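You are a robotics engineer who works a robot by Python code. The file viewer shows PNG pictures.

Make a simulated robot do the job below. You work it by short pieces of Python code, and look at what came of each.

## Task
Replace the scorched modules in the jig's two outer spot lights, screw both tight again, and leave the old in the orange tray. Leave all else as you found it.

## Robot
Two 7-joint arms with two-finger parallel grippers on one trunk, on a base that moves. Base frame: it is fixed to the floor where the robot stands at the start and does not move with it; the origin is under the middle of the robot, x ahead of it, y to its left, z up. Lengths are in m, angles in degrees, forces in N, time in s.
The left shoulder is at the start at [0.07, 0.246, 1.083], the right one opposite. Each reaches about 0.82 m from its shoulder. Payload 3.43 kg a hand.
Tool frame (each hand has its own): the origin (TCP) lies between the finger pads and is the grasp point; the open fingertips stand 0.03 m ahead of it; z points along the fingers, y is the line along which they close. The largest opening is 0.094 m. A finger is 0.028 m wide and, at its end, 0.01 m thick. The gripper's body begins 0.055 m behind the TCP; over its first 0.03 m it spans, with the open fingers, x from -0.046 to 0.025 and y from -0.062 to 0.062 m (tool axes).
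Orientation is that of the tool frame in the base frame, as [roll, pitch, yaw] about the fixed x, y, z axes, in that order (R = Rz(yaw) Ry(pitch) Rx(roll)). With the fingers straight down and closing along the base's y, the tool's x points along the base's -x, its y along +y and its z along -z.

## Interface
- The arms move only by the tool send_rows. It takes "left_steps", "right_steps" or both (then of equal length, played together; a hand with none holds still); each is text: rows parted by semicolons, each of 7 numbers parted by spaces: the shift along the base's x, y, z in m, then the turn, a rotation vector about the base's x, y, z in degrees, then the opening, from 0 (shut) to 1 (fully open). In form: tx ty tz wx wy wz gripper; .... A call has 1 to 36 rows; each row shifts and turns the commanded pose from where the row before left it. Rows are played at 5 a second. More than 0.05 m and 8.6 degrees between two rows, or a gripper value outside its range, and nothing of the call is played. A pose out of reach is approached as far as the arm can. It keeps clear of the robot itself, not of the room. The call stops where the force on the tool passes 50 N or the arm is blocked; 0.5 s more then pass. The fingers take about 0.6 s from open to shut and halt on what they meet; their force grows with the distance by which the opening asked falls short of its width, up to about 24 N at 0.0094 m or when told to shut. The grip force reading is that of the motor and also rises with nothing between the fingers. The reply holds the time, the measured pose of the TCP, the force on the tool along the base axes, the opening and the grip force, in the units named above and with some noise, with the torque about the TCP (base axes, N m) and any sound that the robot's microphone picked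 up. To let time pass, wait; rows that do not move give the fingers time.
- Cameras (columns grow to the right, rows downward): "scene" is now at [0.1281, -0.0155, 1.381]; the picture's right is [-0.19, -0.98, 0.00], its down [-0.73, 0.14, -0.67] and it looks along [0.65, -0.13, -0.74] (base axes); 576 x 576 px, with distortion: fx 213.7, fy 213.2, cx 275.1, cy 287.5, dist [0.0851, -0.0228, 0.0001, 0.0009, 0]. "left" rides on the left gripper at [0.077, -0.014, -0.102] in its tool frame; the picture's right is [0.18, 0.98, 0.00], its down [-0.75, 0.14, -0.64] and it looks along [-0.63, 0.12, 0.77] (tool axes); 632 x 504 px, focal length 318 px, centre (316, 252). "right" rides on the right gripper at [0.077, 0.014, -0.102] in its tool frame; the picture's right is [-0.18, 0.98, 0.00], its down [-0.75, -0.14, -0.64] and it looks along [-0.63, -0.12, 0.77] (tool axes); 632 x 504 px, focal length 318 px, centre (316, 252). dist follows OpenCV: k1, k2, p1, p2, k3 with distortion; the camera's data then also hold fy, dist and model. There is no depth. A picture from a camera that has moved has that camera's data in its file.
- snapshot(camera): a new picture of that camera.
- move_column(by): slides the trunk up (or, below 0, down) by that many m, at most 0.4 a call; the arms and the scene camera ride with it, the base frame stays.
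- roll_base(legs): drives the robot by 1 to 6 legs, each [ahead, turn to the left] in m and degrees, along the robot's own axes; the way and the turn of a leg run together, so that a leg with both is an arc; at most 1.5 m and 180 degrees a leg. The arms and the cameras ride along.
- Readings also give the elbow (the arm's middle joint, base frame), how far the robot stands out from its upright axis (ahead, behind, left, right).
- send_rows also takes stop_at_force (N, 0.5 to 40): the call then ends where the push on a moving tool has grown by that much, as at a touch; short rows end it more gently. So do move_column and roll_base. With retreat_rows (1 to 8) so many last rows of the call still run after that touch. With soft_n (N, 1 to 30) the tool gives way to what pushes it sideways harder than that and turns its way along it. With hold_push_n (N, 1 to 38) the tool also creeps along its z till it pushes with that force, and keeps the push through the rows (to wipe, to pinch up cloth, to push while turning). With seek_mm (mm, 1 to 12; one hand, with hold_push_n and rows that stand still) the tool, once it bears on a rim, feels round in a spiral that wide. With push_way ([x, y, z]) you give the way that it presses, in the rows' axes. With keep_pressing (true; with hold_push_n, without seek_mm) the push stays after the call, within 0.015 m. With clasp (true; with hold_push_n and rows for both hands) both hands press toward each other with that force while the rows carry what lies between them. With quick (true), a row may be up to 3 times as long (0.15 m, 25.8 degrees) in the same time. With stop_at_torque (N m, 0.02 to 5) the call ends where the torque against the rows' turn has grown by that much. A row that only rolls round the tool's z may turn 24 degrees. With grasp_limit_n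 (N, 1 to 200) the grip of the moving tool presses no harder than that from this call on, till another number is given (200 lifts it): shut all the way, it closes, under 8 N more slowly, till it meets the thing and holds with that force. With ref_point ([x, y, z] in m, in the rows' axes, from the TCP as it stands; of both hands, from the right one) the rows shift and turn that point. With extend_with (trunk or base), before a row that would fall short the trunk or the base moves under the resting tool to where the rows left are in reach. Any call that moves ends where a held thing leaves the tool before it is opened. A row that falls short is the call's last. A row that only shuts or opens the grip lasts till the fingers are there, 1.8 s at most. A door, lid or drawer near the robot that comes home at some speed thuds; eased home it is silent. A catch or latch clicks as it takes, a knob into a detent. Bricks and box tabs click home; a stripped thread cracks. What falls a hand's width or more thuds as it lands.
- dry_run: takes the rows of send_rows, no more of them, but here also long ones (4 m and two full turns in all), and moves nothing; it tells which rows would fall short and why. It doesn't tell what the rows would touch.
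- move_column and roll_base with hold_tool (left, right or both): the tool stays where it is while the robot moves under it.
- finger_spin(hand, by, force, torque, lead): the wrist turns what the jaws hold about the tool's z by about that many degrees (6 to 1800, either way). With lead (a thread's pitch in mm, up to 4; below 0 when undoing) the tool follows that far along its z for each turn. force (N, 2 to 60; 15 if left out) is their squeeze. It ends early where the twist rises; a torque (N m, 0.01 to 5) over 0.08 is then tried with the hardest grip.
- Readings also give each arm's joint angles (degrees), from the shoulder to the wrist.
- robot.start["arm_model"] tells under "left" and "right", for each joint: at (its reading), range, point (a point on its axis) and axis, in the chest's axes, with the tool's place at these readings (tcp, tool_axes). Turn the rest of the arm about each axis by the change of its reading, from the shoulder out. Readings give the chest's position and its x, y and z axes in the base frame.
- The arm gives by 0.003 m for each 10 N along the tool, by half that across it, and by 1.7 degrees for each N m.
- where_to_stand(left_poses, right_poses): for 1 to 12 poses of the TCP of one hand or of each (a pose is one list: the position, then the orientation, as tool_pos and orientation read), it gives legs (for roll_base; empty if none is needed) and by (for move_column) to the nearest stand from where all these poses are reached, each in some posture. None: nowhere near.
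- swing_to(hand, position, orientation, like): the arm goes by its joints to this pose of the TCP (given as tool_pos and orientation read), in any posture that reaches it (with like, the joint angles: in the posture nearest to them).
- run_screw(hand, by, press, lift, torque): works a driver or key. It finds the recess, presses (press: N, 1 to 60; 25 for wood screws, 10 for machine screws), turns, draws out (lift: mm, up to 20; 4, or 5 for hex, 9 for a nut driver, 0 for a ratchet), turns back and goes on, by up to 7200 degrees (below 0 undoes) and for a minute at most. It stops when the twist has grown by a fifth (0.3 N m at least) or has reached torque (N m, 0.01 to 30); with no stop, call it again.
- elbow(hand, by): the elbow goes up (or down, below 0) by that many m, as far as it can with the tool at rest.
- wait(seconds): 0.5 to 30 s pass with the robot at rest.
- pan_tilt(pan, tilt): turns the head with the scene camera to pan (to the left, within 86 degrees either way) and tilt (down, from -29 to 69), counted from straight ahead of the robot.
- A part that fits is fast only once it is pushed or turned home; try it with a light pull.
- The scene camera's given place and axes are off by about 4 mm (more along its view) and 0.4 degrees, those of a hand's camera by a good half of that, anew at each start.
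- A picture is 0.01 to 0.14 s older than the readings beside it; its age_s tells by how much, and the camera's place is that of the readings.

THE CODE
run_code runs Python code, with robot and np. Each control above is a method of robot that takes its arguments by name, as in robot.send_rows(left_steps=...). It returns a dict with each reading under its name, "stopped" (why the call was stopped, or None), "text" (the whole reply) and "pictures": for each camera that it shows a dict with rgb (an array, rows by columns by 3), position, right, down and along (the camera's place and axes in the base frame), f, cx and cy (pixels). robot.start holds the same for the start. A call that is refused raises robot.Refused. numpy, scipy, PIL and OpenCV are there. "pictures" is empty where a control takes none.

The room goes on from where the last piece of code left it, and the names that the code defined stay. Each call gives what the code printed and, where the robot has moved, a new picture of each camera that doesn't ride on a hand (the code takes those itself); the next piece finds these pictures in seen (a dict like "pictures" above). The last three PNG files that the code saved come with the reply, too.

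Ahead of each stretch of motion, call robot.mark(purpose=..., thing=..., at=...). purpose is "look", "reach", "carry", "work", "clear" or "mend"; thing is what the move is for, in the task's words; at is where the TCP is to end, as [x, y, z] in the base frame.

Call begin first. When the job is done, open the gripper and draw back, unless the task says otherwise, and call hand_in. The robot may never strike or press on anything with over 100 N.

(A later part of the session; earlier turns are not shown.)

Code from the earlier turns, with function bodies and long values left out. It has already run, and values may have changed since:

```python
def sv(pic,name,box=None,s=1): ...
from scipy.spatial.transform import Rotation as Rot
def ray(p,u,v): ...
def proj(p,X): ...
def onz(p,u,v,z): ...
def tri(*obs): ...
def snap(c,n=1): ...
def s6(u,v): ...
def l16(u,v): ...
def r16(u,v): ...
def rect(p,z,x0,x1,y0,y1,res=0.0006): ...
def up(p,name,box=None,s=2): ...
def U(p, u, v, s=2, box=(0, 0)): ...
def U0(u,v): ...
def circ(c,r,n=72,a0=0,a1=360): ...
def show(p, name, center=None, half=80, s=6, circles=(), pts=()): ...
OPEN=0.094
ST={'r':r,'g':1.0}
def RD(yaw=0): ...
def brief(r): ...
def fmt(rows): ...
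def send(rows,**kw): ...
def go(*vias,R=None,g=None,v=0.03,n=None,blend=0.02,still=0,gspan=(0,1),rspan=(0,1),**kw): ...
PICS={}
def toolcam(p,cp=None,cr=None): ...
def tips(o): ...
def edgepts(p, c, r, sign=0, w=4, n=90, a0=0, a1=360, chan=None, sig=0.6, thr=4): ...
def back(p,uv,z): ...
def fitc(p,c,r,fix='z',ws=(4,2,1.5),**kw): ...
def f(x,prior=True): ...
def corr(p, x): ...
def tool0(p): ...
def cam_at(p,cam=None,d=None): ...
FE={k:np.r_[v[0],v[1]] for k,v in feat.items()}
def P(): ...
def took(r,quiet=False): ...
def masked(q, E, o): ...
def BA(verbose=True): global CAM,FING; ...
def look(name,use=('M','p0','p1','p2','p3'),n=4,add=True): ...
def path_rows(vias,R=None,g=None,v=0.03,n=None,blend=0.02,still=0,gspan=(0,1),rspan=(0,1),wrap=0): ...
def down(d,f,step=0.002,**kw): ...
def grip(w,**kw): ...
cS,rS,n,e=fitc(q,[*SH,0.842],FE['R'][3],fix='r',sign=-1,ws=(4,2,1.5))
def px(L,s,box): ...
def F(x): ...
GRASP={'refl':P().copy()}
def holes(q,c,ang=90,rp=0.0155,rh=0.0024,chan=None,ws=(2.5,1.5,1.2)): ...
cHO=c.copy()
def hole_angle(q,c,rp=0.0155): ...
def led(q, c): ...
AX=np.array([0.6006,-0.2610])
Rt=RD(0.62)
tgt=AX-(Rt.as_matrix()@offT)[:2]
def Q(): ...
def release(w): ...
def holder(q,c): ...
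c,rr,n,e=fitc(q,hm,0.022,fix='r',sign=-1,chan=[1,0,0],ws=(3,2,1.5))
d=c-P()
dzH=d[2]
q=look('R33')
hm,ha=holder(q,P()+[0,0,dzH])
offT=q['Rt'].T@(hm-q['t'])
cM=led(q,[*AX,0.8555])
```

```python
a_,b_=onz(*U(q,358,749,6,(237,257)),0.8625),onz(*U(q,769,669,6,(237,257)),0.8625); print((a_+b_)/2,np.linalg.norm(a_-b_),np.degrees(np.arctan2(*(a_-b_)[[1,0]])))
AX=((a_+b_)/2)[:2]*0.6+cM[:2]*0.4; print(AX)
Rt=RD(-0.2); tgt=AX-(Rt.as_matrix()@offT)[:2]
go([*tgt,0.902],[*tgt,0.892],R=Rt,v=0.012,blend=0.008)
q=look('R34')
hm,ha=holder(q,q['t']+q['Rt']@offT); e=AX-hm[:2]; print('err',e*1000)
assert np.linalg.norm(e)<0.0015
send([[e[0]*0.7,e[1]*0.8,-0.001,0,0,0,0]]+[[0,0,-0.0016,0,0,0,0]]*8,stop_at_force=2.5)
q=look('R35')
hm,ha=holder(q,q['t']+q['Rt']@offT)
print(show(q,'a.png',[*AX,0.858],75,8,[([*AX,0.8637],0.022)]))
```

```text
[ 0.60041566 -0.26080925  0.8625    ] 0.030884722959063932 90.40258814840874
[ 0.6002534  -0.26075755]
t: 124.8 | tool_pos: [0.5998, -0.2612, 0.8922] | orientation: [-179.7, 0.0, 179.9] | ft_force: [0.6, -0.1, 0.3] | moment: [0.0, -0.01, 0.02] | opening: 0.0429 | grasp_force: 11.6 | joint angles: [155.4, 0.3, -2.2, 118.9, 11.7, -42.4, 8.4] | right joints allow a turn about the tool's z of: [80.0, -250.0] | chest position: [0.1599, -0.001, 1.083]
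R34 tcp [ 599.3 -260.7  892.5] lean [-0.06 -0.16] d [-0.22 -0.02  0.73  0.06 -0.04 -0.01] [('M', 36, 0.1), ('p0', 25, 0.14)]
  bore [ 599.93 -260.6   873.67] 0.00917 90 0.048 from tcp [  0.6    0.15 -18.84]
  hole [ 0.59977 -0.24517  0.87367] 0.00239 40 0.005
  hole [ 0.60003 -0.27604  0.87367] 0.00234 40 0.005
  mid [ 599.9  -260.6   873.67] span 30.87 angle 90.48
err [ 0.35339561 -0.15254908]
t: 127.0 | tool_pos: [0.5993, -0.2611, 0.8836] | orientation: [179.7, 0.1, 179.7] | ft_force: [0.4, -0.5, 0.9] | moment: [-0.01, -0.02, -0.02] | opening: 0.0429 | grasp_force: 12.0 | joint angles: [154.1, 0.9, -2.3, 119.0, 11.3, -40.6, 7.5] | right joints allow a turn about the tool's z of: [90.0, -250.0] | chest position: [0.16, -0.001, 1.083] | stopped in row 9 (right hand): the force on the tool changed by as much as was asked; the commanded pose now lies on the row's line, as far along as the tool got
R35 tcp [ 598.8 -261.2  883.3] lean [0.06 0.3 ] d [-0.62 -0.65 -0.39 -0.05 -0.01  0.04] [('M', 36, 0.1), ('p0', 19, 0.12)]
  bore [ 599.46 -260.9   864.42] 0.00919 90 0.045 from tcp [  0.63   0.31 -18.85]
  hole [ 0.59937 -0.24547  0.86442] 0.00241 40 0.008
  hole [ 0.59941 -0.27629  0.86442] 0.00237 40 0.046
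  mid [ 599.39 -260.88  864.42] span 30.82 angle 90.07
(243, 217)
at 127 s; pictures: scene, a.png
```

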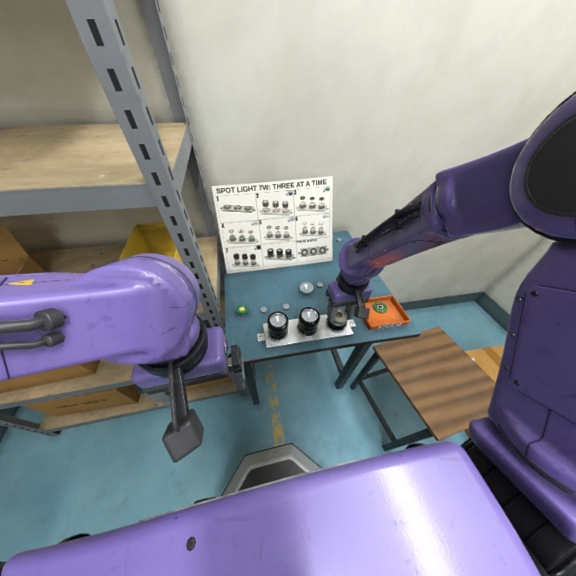

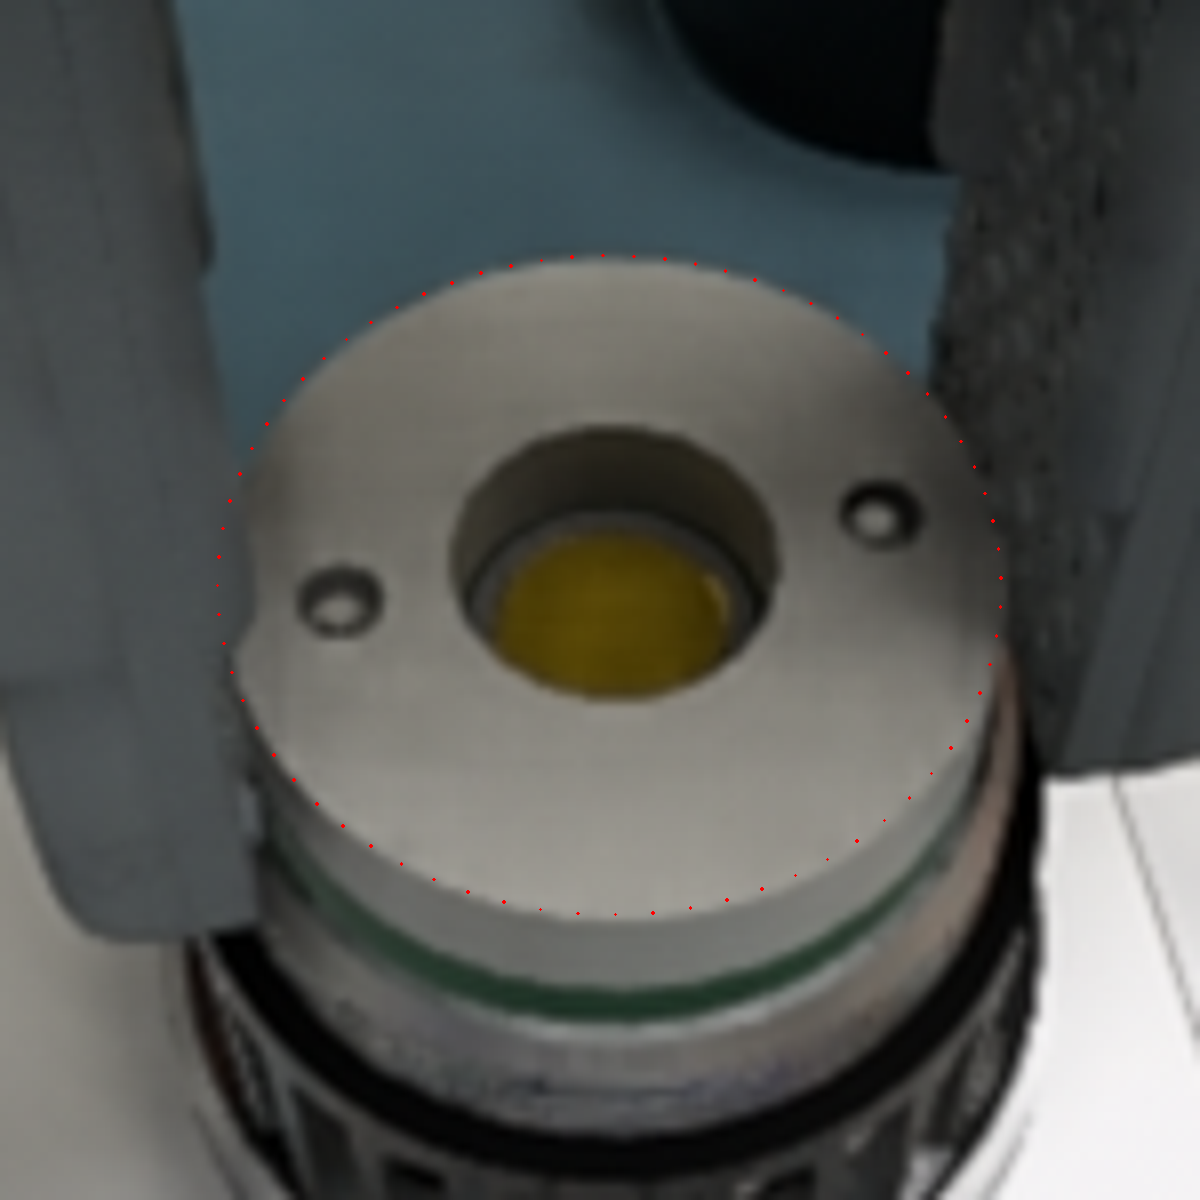

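```python
def lens(q,c,ws=(4,2,1.5)):
    cc,rr,n,e=fitc(q,c,0.0232,sign=-1,chan=[1,0,0],a0=-80,a1=80,ws=ws); print('  lens',(cc*1000).round(2),rr,n,e,'from tcp',((cc-q['t'])*1000).round(2)); return cc
robot.mark(purpose='clear',thing='holder of the right outer spot light',at=[*AX,0.915])
release(0.055)
q=look('R36'); print(fitc(q,[*AX,0.8639],0.022,fix='r',sign=-1,chan=[1,0,0],ws=(3,2,1.5)))
robot.mark(purpose='reach',thing='lens and reflector of the right outer spot light',at=[0.7548,-0.2145,0.8375])
go([*P()[:2],0.915],[0.67,-0.252,0.915],[0.7548,-0.2145,0.895],[0.7548,-0.2145,0.86],R=RD(0),blend=0.025)
q=look('R37',use=('p0','p1','p2','p3'))
c=lens(q,[0.7548,-0.2145,0.826])
up(q,'r.png')
```

```text
t: 127.5 | tool_pos: [0.5993, -0.2611, 0.8834] | orientation: [179.7, 0.1, 179.7] | ft_force: [-0.9, 0.1, -0.1] | mean force: [-0.17, -0.01, 0.28] | moment: [0.02, 0.01, 0.06] | opening: 0.0552 | grasp_force: 0.0 | joint angles: [154.0, 0.9, -2.3, 119.0, 11.2, -40.6, 7.5] | right joints allow a turn about the tool's z of: [90.0, -250.0] | chest position: [0.1601, -0.001, 1.083]
R36 tcp [ 598.9 -261.2  883. ] lean [0.06 0.31] d [-0.59 -0.62 -0.47 -0.04 -0.    0.04] [('M', 36, 0.09), ('p0', 19, 0.12)]
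(array([ 0.59982, -0.26087,  0.86373]), 0.022, 77, 0.045)
t: 130.0 | tool_pos: [0.7546, -0.2149, 0.8606] | orientation: [179.9, 0.0, -179.6] | ft_force: [0.6, 0.2, 0.1] | moment: [-0.01, -0.01, -0.03] | opening: 0.0552 | grasp_force: 0.0 | joint angles: [127.9, -3.3, 1.4, 76.7, 17.4, -59.7, 18.3] | right joints allow a turn about the tool's z of: [130.0, -230.0] | chest position: [0.1602, -0.001, 1.083]
R37 tcp [ 754.4 -214.1  860. ] lean [0.02 0.23] d [-0.84  0.49 -0.52  0.07  0.02 -0.05] [('p2', 36, 0.15)]
  lens [ 754.06 -214.14  826.  ] 0.023 90 0.05 from tcp [ -0.3   -0.04 -34.  ]
at 130 s; pictures: scene, r.png
```

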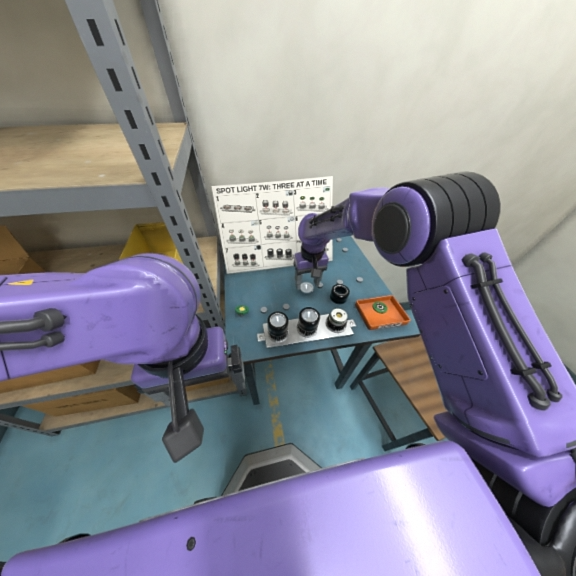

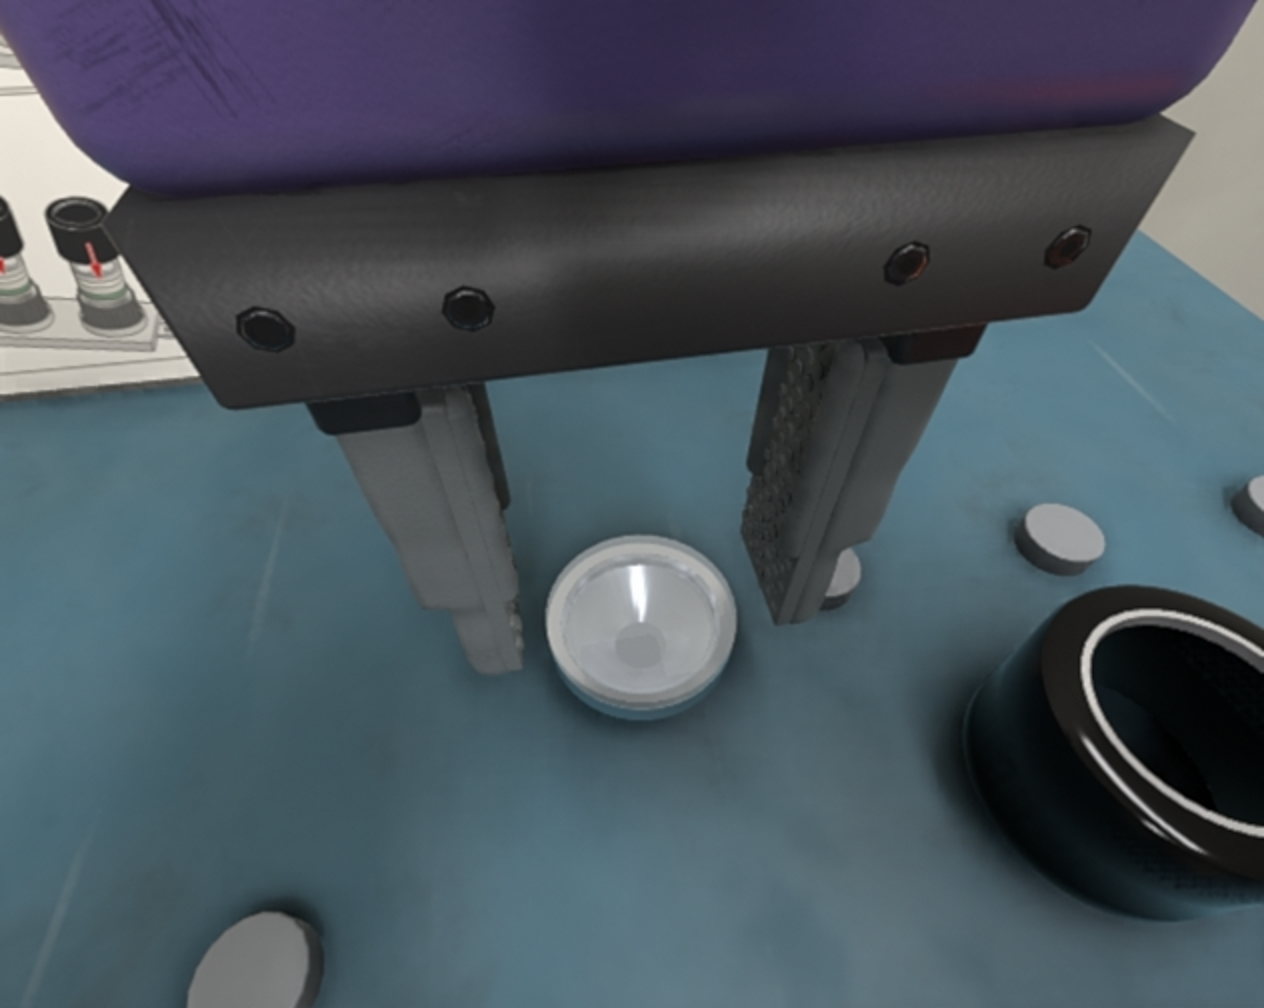

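```python
Q13=cam_at(PICS['R13']); print('ref in-hand'); cc=lens(Q13,Q13['t']+[0,0,-0.0119])
go([c[0],c[1],0.8375],R=RD(0),v=0.01)
q=look('R38',use=('p0','p1','p2','p3'))
c=lens(q,c); 
c,rr,n,e=fitc(q,c,0.02322,fix='r',sign=-1,chan=[1,0,0],a0=-80,a1=80,ws=(2,1.5)); d=c-P(); print(d*1000)
assert abs(d[0])<0.0018 and abs(d[1])<0.0015 and abs(d[2]+0.0119)<0.002
send([[d[0]*0.6,d[1]*0.8,0,0,0,0,ST['g']],[0,0,0,0,0,0,0]],grasp_limit_n=7)
assert 0.044<ST['r']['right_opening']<0.047
robot.mark(purpose='carry',thing='lens and reflector back onto the right outer spot light',at=list(GRASP['refl']))
send([[0,0,0,0,0,0,0]]+path_rows([[*P()[:2],0.895],[0.68,-0.258,0.918],[0.628,-0.261,0.914]],R=RD(0),blend=0.03),grasp_limit_n=12)
q=look('R39')
c=lens(q,P()+[0,0,-0.0119])
c,rr,n,e=fitc(q,c,0.02322,fix='r',sign=-1,chan=[1,0,0],a0=-80,a1=80,ws=(2,1.5)); offT=q['Rt'].T@(c-q['t']); print(offT*1000)
hm,ha=holder(q,[*AX,0.8638])
print(show(q,'a.png',[0.614,-0.2615,0.88],100,6,[(c,rr),(c-[0,0,.004],rr),(c-[0,0,.0113],rr)]))
```

```text
ref in-hand
  lens [ 600.38 -261.52  920.03] 0.02319 88 0.054 from tcp [  0.17   0.01 -11.9 ]
t: 131.0 | tool_pos: [0.7543, -0.2145, 0.839] | orientation: [179.8, 0.1, 179.8] | ft_force: [-0.4, 0.0, 0.1] | moment: [0.02, -0.01, -0.03] | opening: 0.0552 | grasp_force: 0.0 | joint angles: [125.2, -3.5, 1.1, 76.0, 16.9, -57.2, 17.9] | right joints allow a turn about the tool's z of: [130.0, -230.0] | chest position: [0.1602, -0.001, 1.083]
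R38 tcp [ 754.9 -213.9  838.2] lean [0.06 0.23] d [-0.86  0.15 -0.53  0.07  0.02 -0.06] [('p2', 36, 0.16)]
  lens [ 754.08 -213.9   826.  ] 0.02301 90 0.049 from tcp [ -0.85   0.05 -12.15]
[ -0.1663615   -0.10199688 -13.16417768]
t: 132.3 | tool_pos: [0.7528, -0.2143, 0.8384] | orientation: [179.9, 0.1, 179.8] | ft_force: [-1.2, 0.4, 0.6] | moment: [0.01, 0.01, 0.01] | opening: 0.0459 | grasp_force: 6.6 | joint angles: [125.2, -3.5, 1.1, 76.2, 16.8, -57.0, 17.9] | right joints allow a turn about the tool's z of: [130.0, -230.0] | chest position: [0.1601, -0.001, 1.083]
t: 134.9 | tool_pos: [0.6302, -0.2617, 0.913] | orientation: [179.8, 0.1, 179.8] | ft_force: [0.1, 0.1, 0.3] | moment: [0.01, -0.03, -0.03] | opening: 0.0458 | grasp_force: 11.2 | joint angles: [154.2, 1.2, -1.8, 111.8, 12.7, -49.1, 11.1] | right joints allow a turn about the tool's z of: [80.0, -240.0] | chest position: [0.1602, -0.0011, 1.083]
R39 tcp [ 629.9 -261.   913. ] lean [0.04 0.18] d [-0.64 -0.07 -0.33  0.01  0.03  0.04] [('M', 36, 0.08), ('p0', 27, 0.11), ('p1', 36, 0.2)]
  lens [ 630.31 -260.83  901.14] 0.02305 82 0.052 from tcp [  0.39   0.21 -11.9 ]
[-0.93838013  0.06395305 12.71627103]
  bore [ 600.04 -260.87  863.8 ] 0.00923 90 0.046 from tcp [-29.88   0.17 -49.24]
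  hole [ 0.59987 -0.2454   0.8638 ] 0.00236 40 0.042
  hole [ 0.60009 -0.27634  0.8638 ] 0.0023 40 0.039
  mid [ 599.98 -260.87  863.8 ] span 30.94 angle 90.41
(227, 233)
at 135 s; pictures: scene, a.png
```

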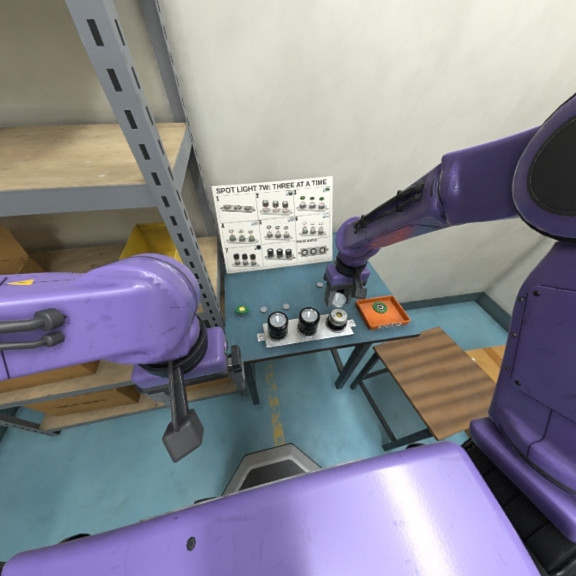

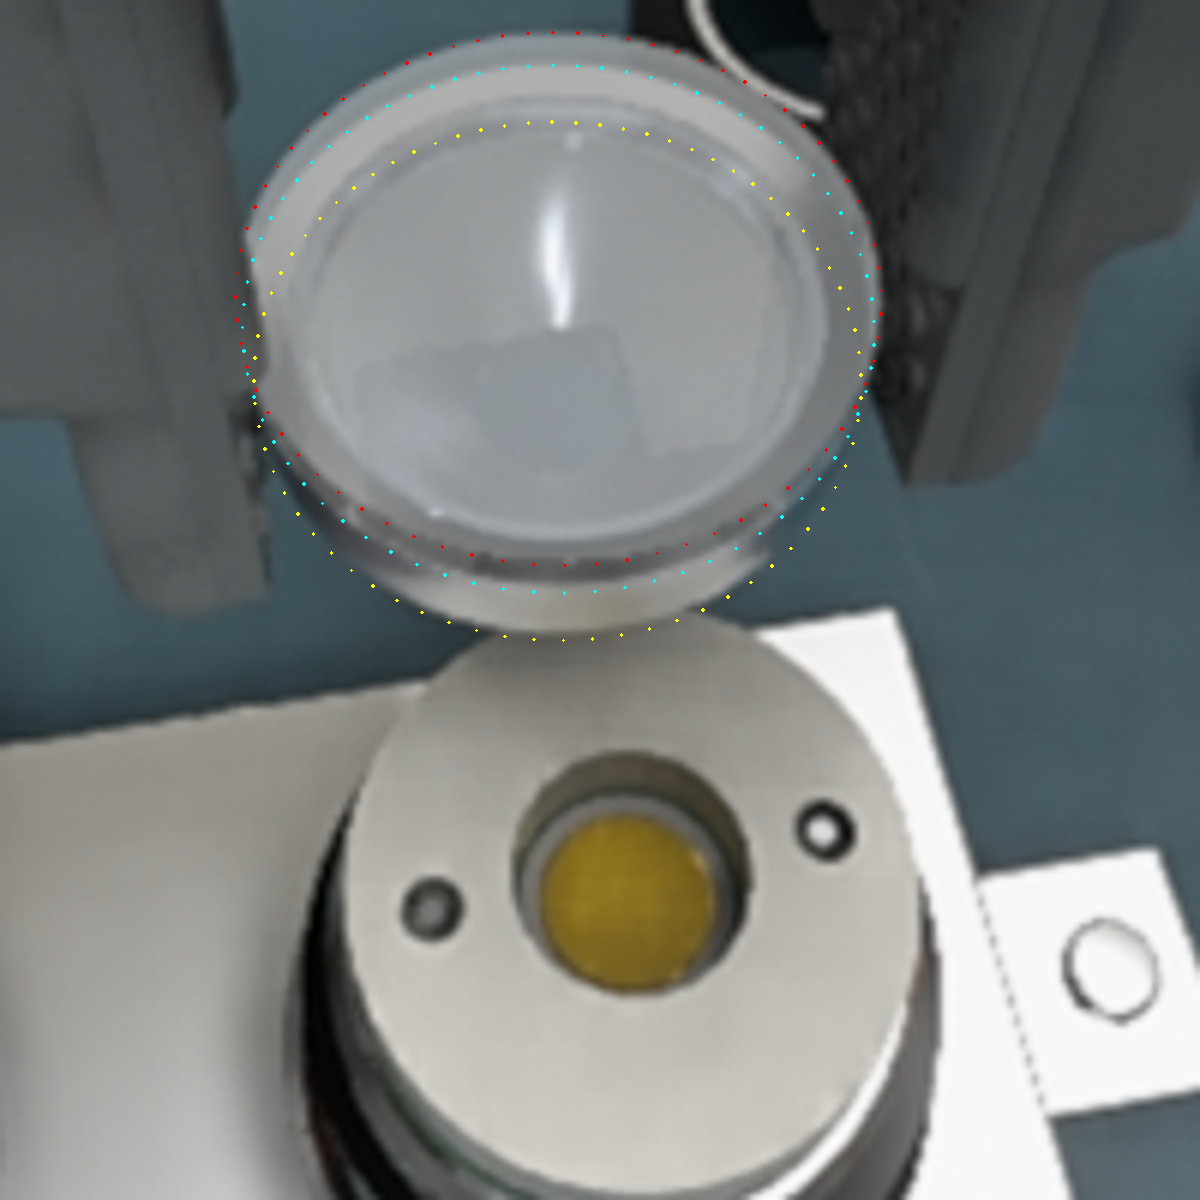

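```python
AX=hm[:2].copy(); offT=np.array([-0.0007,0.0001,0.0123])
Rt=RD(0); tgt=AX-(Rt.as_matrix()@offT)[:2]
go([*tgt,0.912],[*tgt,0.903],R=Rt,v=0.012,blend=0.008)
q=look('R40')
foot=q['t']+q['Rt']@(offT+[0,0,0.0236]); e=AX-foot[:2]; print('err',e*1000)
print('holder edge',fitc(q,[*AX,0.8638],0.022,fix='both',sign=-1,a0=130,a1=230,ws=(2,1.5)))
assert np.linalg.norm(e)<0.0015
send([[e[0]*0.8+0.0002,e[1]*0.8,-0.001,0,0,0,0]]+[[0,0,-0.0016,0,0,0,0]]*8,stop_at_force=2.5)
q=look('R41')
c=lens(q,q['t']+q['Rt']@offT)
print(show(q,'a.png',[*AX,0.868],90,6,[([*AX,0.8805],0.0231),([*AX,0.8692],0.0231)]))
```

```text
t: 136.4 | tool_pos: [0.5995, -0.2618, 0.9031] | orientation: [180.0, 0.1, -179.8] | ft_force: [0.4, -0.7, 0.0] | moment: [0.01, 0.0, 0.01] | opening: 0.0458 | grasp_force: 12.0 | joint angles: [157.2, 1.3, -2.1, 119.0, 11.0, -44.2, 9.1] | right joints allow a turn about the tool's z of: [80.0, -250.0] | chest position: [0.1603, -0.001, 1.083]
R40 tcp [ 599.3 -261.3  903.7] lean [0.11 0.12] d [ 0.23 -0.05 -0.12  0.08 -0.03  0.03] [('M', 36, 0.09), ('p0', 36, 0.12)]
err [-0.11368925  0.23768764]
holder edge (array([ 0.59754, -0.26004,  0.8638 ]), 0.022, 12, 0.022)
t: 138.7 | tool_pos: [0.5989, -0.2607, 0.8929] | orientation: [179.9, 0.1, -179.8] | ft_force: [1.4, -0.2, 0.2] | moment: [0.01, 0.01, 0.0] | opening: 0.0458 | grasp_force: 11.4 | joint angles: [155.5, 1.3, -2.0, 118.9, 10.6, -42.3, 8.6] | right joints allow a turn about the tool's z of: [90.0, -250.0] | chest position: [0.16, -0.001, 1.083] | stopped in row 9 (right hand): the force on the tool changed by as much as was asked; the commanded pose now lies on the row's line, as far along as the tool got
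R41 tcp [ 599.7 -260.9  893.1] lean [0.11 0.17] d [ 0.11 -0.12 -0.11  0.02 -0.03  0.02] [('M', 36, 0.1), ('p0', 27, 0.16)]
  lens [ 600.43 -260.81  880.81] 0.02312 88 0.057 from tcp [  0.76   0.1  -12.3 ]
(229, 204)
at 139 s; pictures: scene, a.png
```

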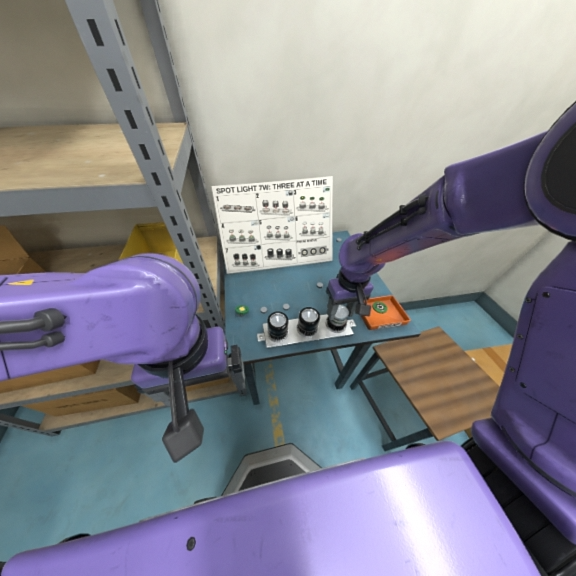

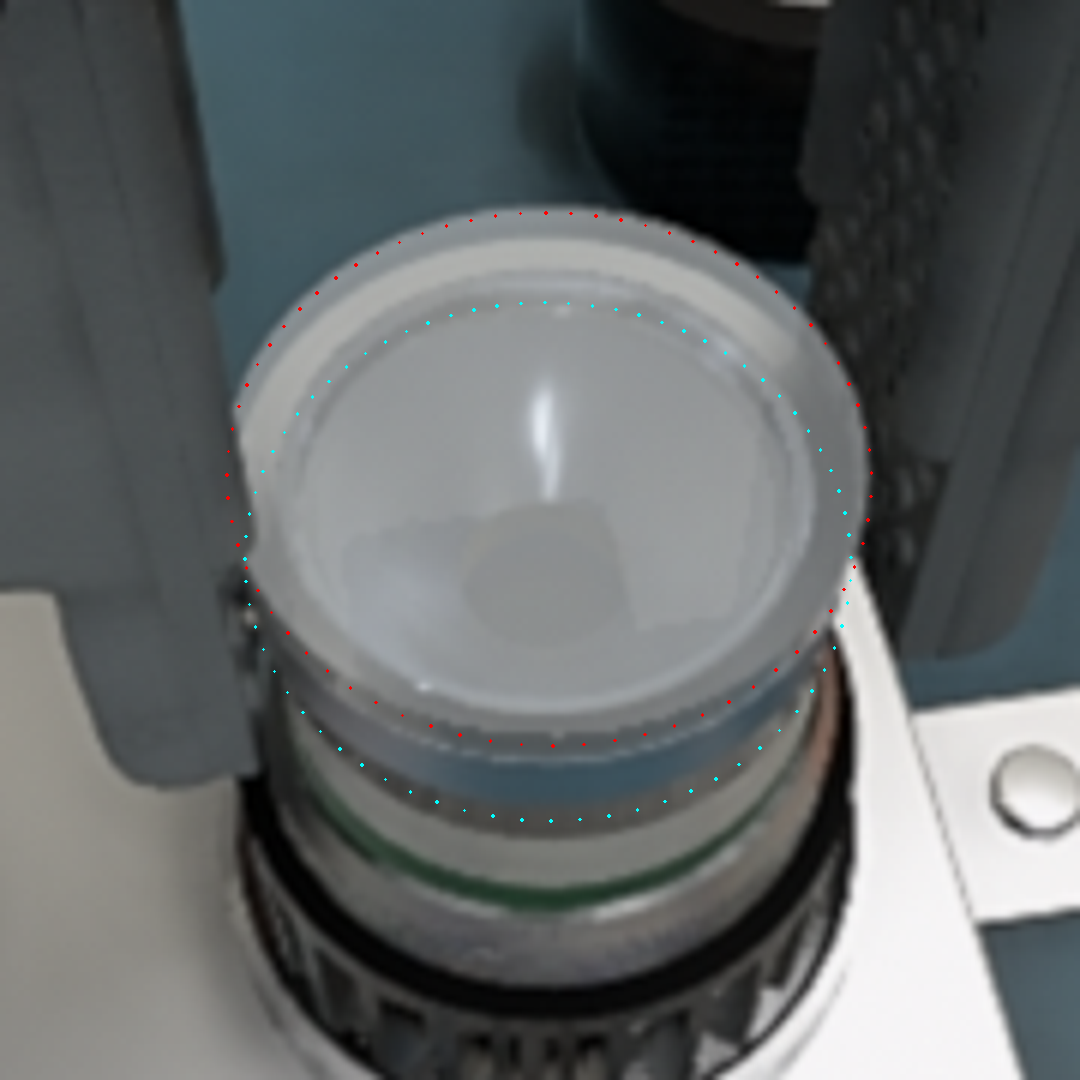

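```python
def ring(q,c,ws=(4,2,1.5)):
    cc,rr,n,e=fitc(q,c,FE['M'][3],fix='r',sign=-1,ws=ws); print('  ring',(cc*1000).round(2),n,e,'from tcp',((cc-q['t'])*1000).round(2)); return cc
robot.mark(purpose='clear',thing='lens and reflector of the right outer spot light',at=[*AX,0.925])
release(0.056)
q=look('R42'); cL=lens(q,[*AX,0.8805]); show(q,'a.png',[*AX,0.868],90,6,[(cL,0.0231),(cL-[0,0,.0113],0.0231)])
robot.mark(purpose='reach',thing='shell of the right outer spot light',at=[cS[0],cS[1],0.843])
go([*P()[:2],0.928],[cS[0],cS[1],0.925],[cS[0],cS[1],0.878],R=RD(0),g=0.069/OPEN,gspan=(0.2,0.7),blend=0.02)
q=look('R43',use=('p0','p1','p2','p3'))
c=ring(q,cS)
go([c[0],c[1],c[2]+0.001],R=RD(0),v=0.014)
q=look('R44',use=('p0','p1','p2','p3'))
c=ring(q,c); d=c-P()
up(q,'r.png')
```

```text
t: 139.2 | tool_pos: [0.5991, -0.2604, 0.8928] | orientation: [-179.7, -0.1, -179.7] | ft_force: [1.0, 0.1, -0.5] | mean force: [0.08, 0.07, 0.11] | moment: [0.05, 0.01, 0.0] | opening: 0.0556 | grasp_force: 0.1 | joint angles: [155.5, 0.8, -1.9, 118.9, 10.6, -42.4, 8.9] | right joints allow a turn about the tool's z of: [90.0, -250.0] | chest position: [0.1601, -0.0009, 1.083]
R42 tcp [ 599.8 -260.8  893. ] lean [ 0.01 -0.31] d [ 0.39 -0.58 -0.17 -0.   -0.04 -0.04] [('M', 36, 0.1), ('p0', 25, 0.13)]
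  lens [ 600.62 -260.88  880.5 ] 0.02315 90 0.062 from tcp [  0.85  -0.12 -12.5 ]
t: 141.4 | tool_pos: [0.7034, -0.3133, 0.8782] | orientation: [180.0, 0.0, 179.8] | ft_force: [0.7, 0.8, -1.1] | moment: [-0.01, 0.01, 0.0] | opening: 0.0688 | grasp_force: 0.1 | joint angles: [138.2, 6.8, -4.9, 91.4, 11.8, -54.0, 8.0] | right joints allow a turn about the tool's z of: [180.0, -230.0] | chest position: [0.1602, -0.0011, 1.083]
R43 tcp [ 703.9 -313.7  877. ] lean [-0.03 -0.01] d [ 0.   -0.07 -0.74  0.01  0.   -0.03] [('p1', 17, 0.18), ('p2', 36, 0.25)]
  ring [ 705.04 -314.39  841.87] 90 0.046 from tcp [  1.19  -0.7  -35.16]
t: 142.8 | tool_pos: [0.705, -0.315, 0.8437] | orientation: [-179.8, 0.2, 179.9] | ft_force: [-0.5, -0.3, -0.4] | moment: [-0.02, 0.03, -0.01] | opening: 0.0688 | grasp_force: 0.1 | joint angles: [133.5, 7.2, -4.6, 90.4, 10.6, -49.6, 6.5] | right joints allow a turn about the tool's z of: [190.0, -230.0] | chest position: [0.16, -0.0011, 1.083]
R44 tcp [ 704.7 -314.5  843.2] lean [ 0.14 -0.13] d [-1.03  0.41 -0.21  0.   -0.    0.01] [('p2', 36, 0.5)]
  ring [ 704.42 -314.04  842.31] 90 0.039 from tcp [-0.24  0.43 -0.89]
at 143 s; pictures: scene, a.png, r.png
```

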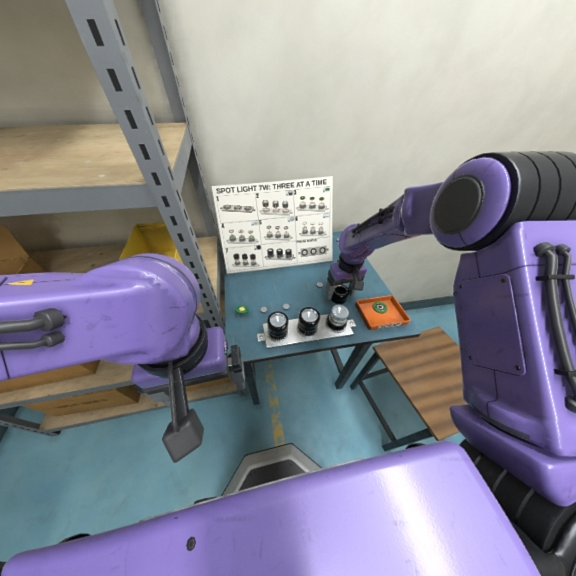

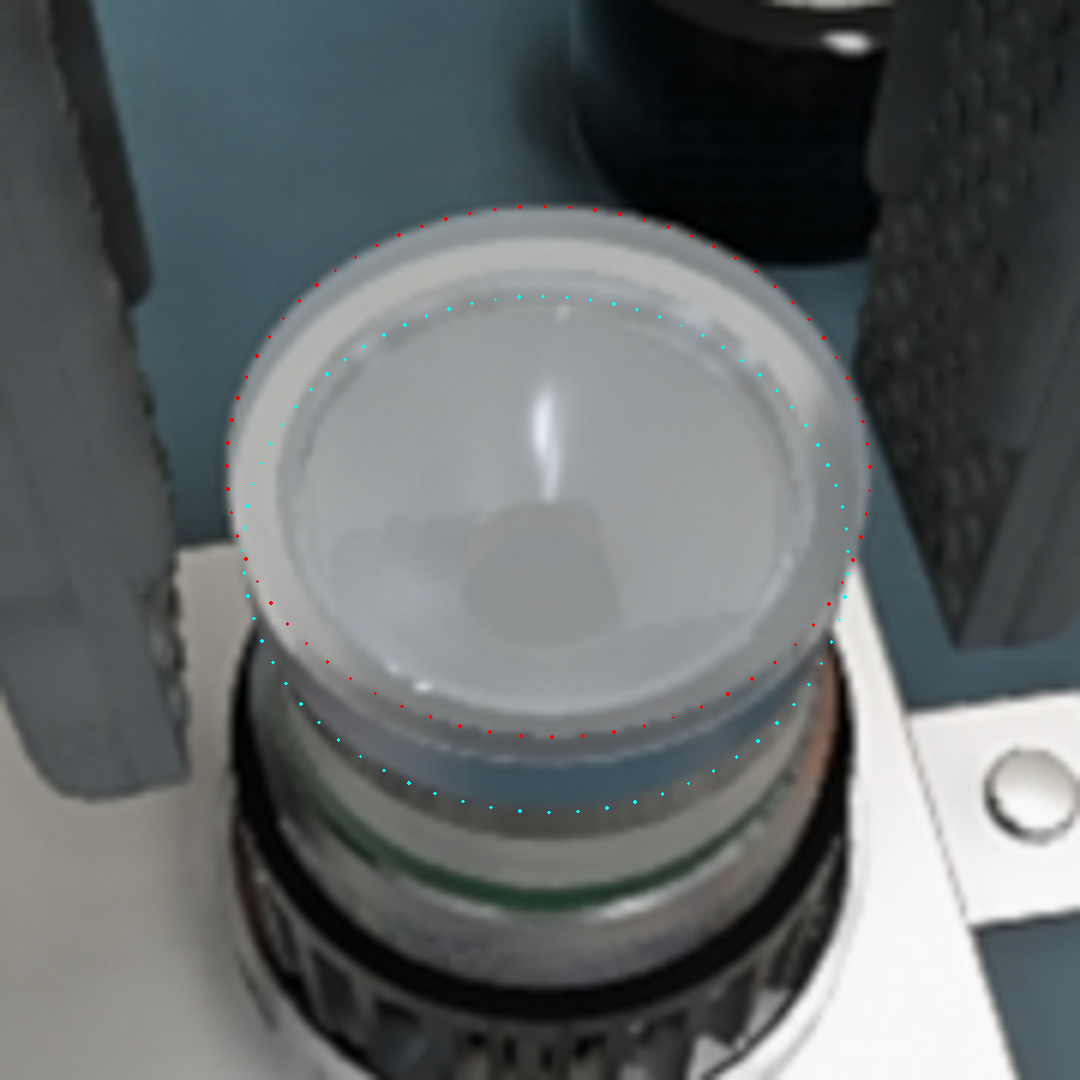

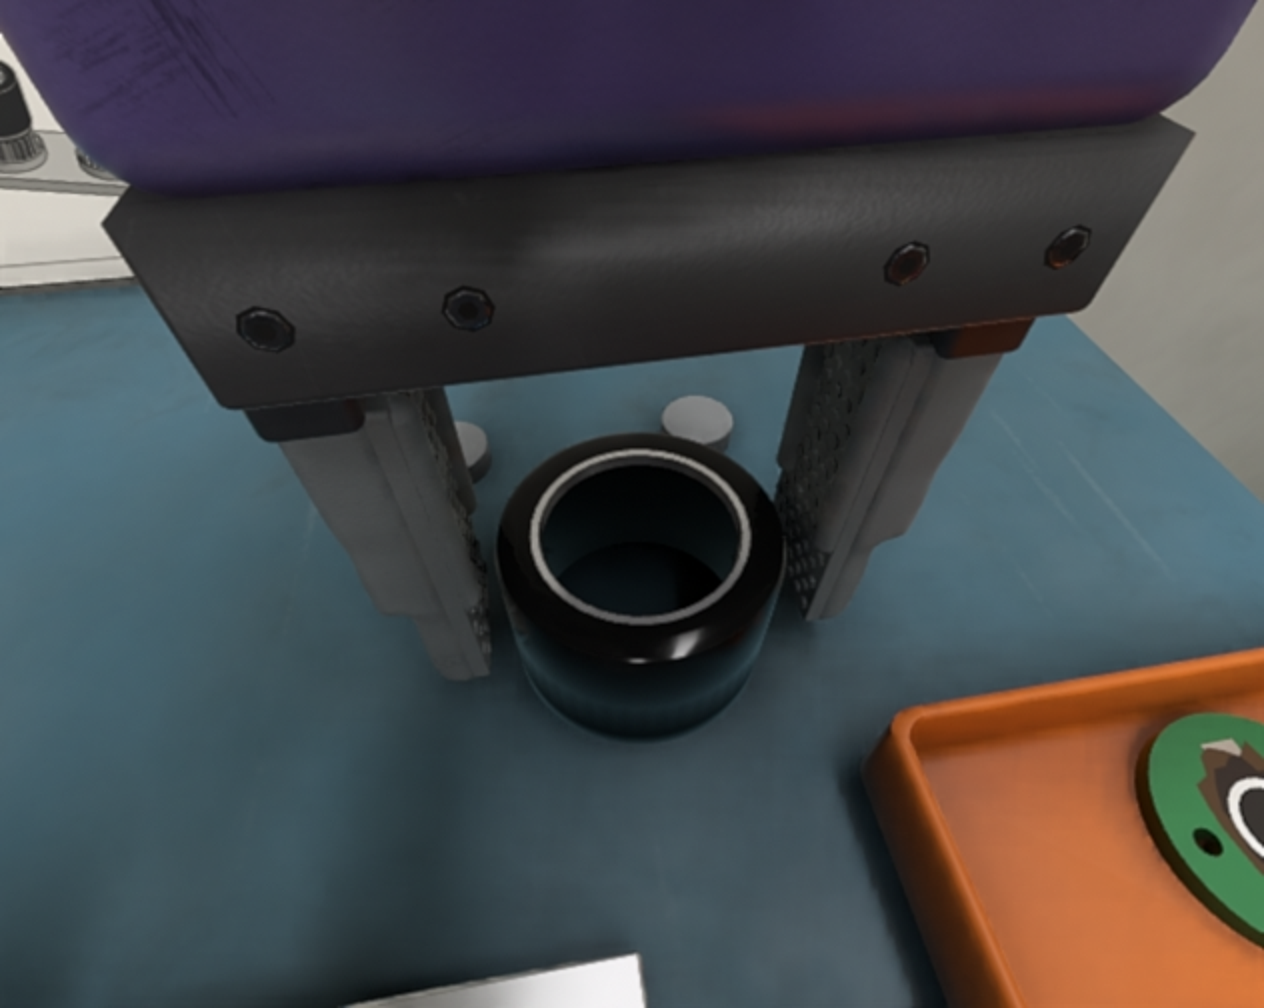

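```python
send([[d[0]*0.5,d[1]*0.7,0,0,0,0,ST['g']],[0,0,0,0,0,0,0]],grasp_limit_n=200)
AX=np.array([0.6003,-0.26085])
robot.mark(purpose='carry',thing='shell back onto the right outer spot light',at=[*AX,0.889])
go([*P()[:2],0.938],[*AX,0.938],[*AX,0.927],R=RD(0),blend=0.03,still=1)
q=look('R45')
c=ring(q,P()+[0,0,-0.001]); offT=q['Rt'].T@(c-q['t'])
foot=q['t']+q['Rt']@(offT+[0,0,0.04]); e=AX-foot[:2]; print('err',e*1000,foot)
print(show(q,'a.png',[*AX,0.895],100,6,[([*AX,0.8805],0.0231),([*AX,0.8692],0.0231),(foot,0.029)]))
```

```text
t: 143.8 | tool_pos: [0.7051, -0.3151, 0.8439] | orientation: [-179.9, 0.0, -179.9] | ft_force: [-0.7, -0.3, -0.1] | moment: [0.03, 0.0, -0.03] | opening: 0.0577 | grasp_force: 24.1 | joint angles: [133.5, 7.2, -4.6, 90.3, 10.6, -49.6, 6.3] | right joints allow a turn about the tool's z of: [190.0, -230.0] | chest position: [0.1601, -0.0011, 1.083]
t: 146.3 | tool_pos: [0.5999, -0.261, 0.9264] | orientation: [-179.9, 0.0, -179.9] | ft_force: [0.0, 0.3, -0.2] | moment: [0.01, -0.01, -0.02] | opening: 0.0577 | grasp_force: 24.1 | joint angles: [160.5, 1.2, -1.9, 118.5, 12.0, -48.7, 11.0] | right joints allow a turn about the tool's z of: [80.0, -250.0] | chest position: [0.1603, -0.0012, 1.083]
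R45 tcp [ 600.4 -260.9  926.9] lean [ 0.07 -0.01] d [-0.17  0.04  0.31  0.05 -0.02 -0.04] [('M', 36, 0.07), ('p0', 36, 0.14), ('p1', 36, 0.16), ('p2', 36, 0.14)]
  ring [ 600.26 -260.81  926.52] 90 0.037 from tcp [-0.12  0.05 -0.4 ]
err [-0.0076409  -0.03123861] [ 0.60030764 -0.26081876  0.88652003]
(219, 202)
at 146 s; pictures: scene, a.png
```

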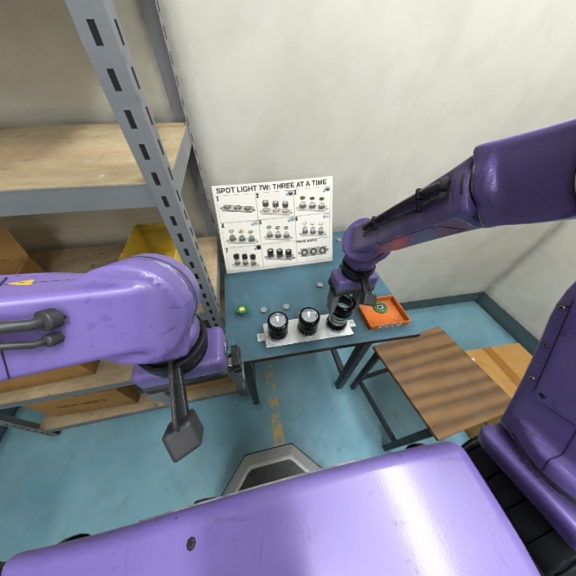

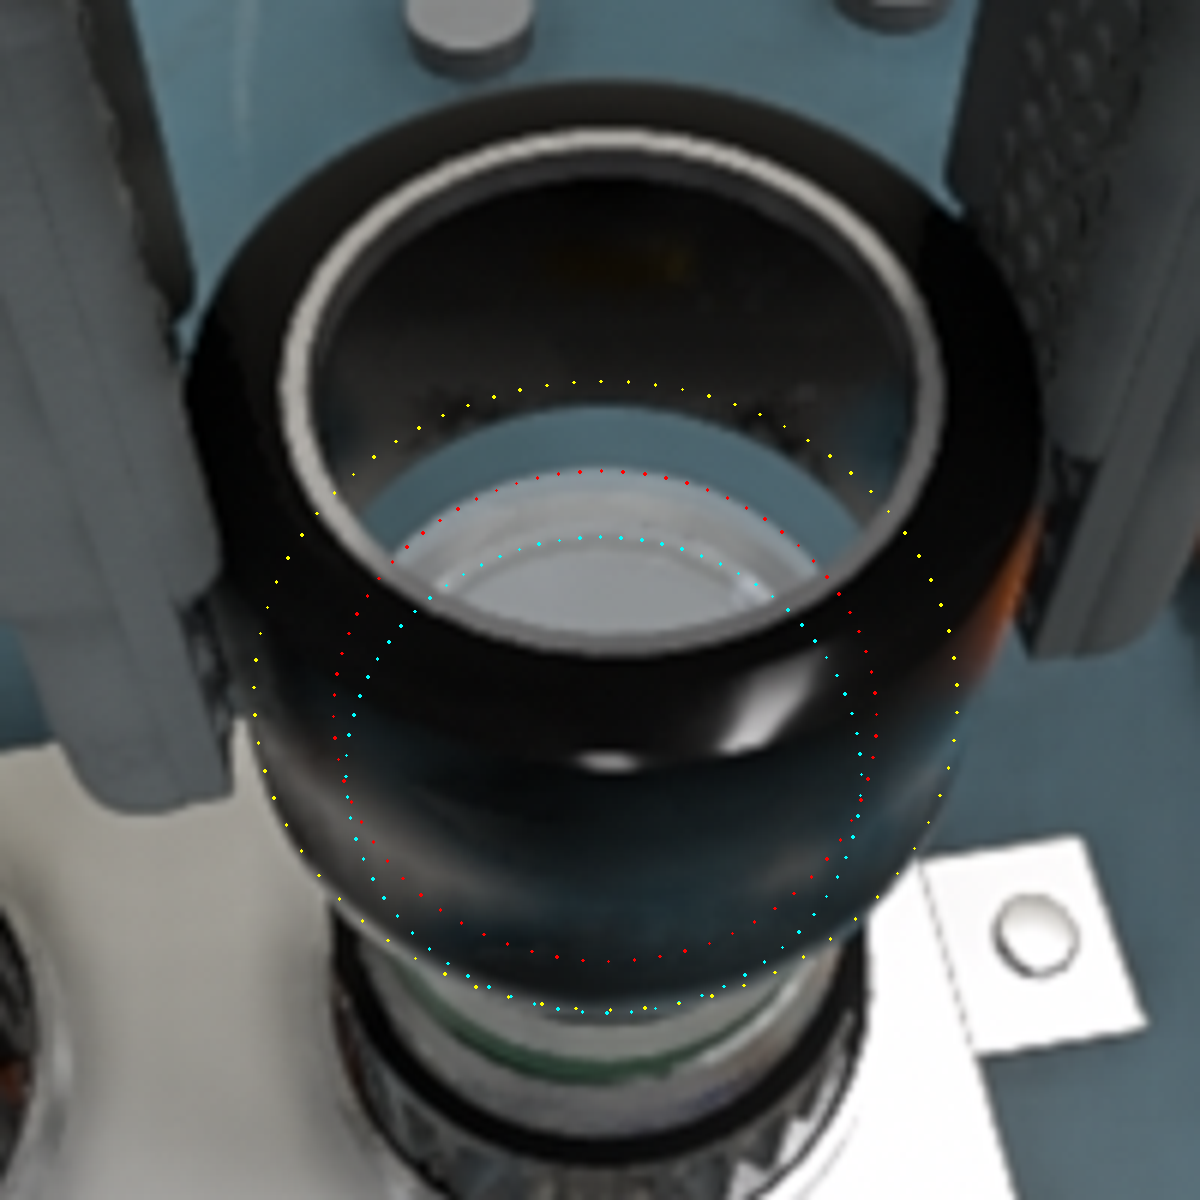

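```python
send([[0.0001,0,-0.003,0,0,0,0]]*3+[[0,0,-0.004,0,0,0,0]]*6+[[0,0,-0.0015,0,0,0,0]]*8,stop_at_force=3)
q=look('R46')
c=ring(q,q['t']+q['Rt']@offT); print('top over the middle light',(c[2]-FE['M'][2])*1000)
print(show(q,'a.png',[*AX,0.865],100,6))
```

```text
t: 149.8 | tool_pos: [0.6001, -0.2614, 0.888] | orientation: [-179.8, 0.0, -179.9] | ft_force: [-0.1, 0.0, -0.2] | moment: [-0.06, 0.0, 0.01] | opening: 0.0577 | grasp_force: 23.8 | joint angles: [154.7, 1.2, -1.9, 118.8, 10.2, -41.5, 8.9] | right joints allow a turn about the tool's z of: [90.0, -250.0] | chest position: [0.16, -0.001, 1.083] | stopped in row 15 (right hand): the force on the tool changed by as much as was asked; the commanded pose now lies on the row's line, as far along as the tool got
R46 tcp [ 600.4 -260.6  888.5] lean [ 0.13 -0.07] d [ 0.02  0.16 -0.02  0.08 -0.09 -0.02] [('M', 36, 0.1), ('p0', 22, 0.16)]
  ring [ 600.3  -260.52  888.14] 90 0.039 from tcp [-0.15  0.06 -0.35]
top over the middle light 4.752291808278963
(220, 193)
at 150 s; pictures: scene, a.png
```

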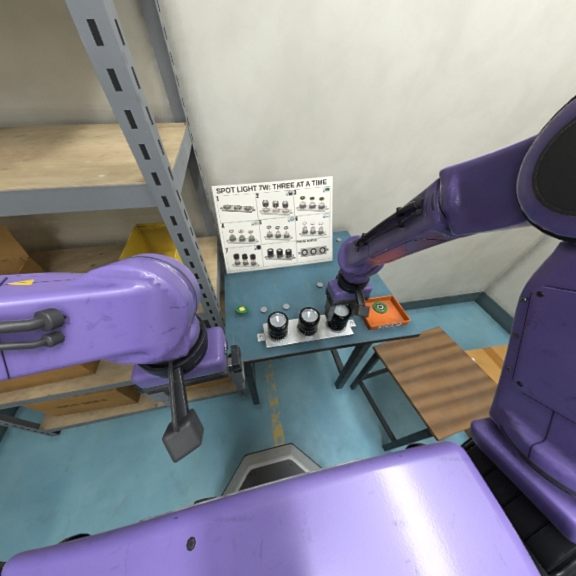

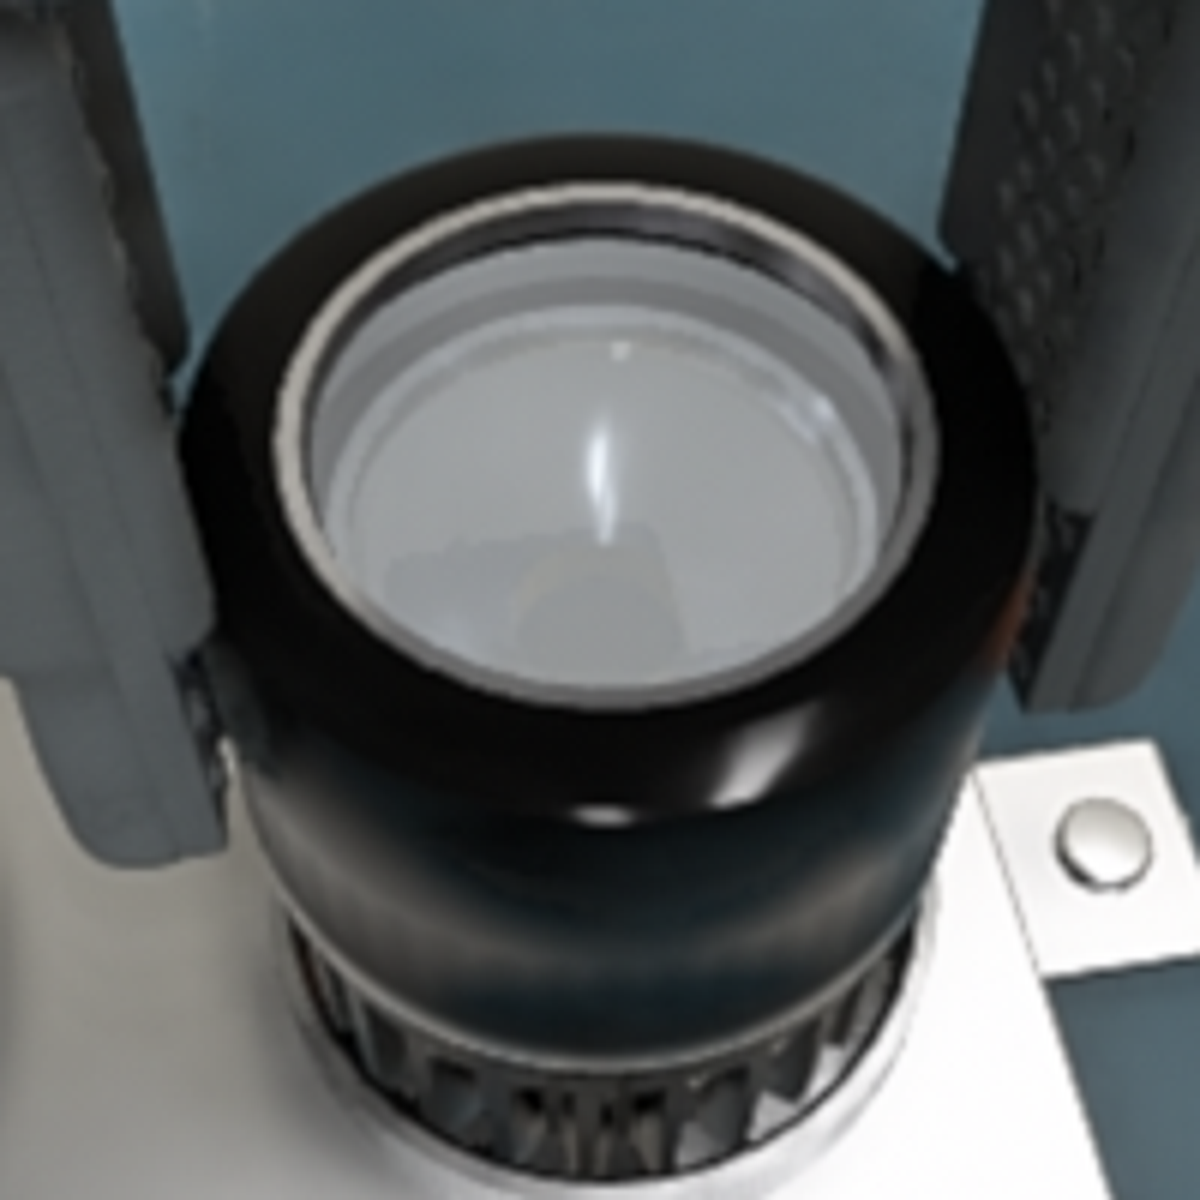

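```python
robot.mark(purpose='work',thing='screw the right outer spot light tight',at=[*AX,0.884])
took(robot.finger_spin(hand='right',by=1440,force=15,torque=0.7,lead=1.5))
ST['g']=ST['r']['right_opening']/OPEN
q=look('R47',add=False)
c=ring(q,[*AX,0.884],ws=(6,3,2,1.5)); print('top over the middle light',(c[2]-FE['M'][2])*1000)
up(q,'r.png')
```

```text
t: 206.5 | tool_pos: [0.6, -0.2585, 0.8858] | orientation: [-179.7, -0.1, -92.4] | ft_force: [-0.3, 0.0, 0.5] | mean force: [-0.17, -0.27, -0.18] | moment: [-0.01, 0.03, 0.02] | opening: 0.0736 | grasp_force: 0.0 | joint angles: [152.7, 23.9, 9.4, 119.0, -27.1, -49.2, -45.3] | chest position: [0.1601, -0.0011, 1.0833] | fingers rolled: 1170.0 | strokes: 9 | stopped: the twist at the wrist rose to the torque asked for
R47 tcp [ 600.2 -258.8  885.1] lean [ 0.17 -0.18] d [-0.5   0.09 -0.39  0.01  0.14  0.01] [('p1', 36, 0.11)]
  ring [ 599.98 -260.33  883.27] 90 0.002 from tcp [-0.19 -1.49 -1.87]
top over the middle light -0.1177081917210776
at 207 s; pictures: scene, r.png
```

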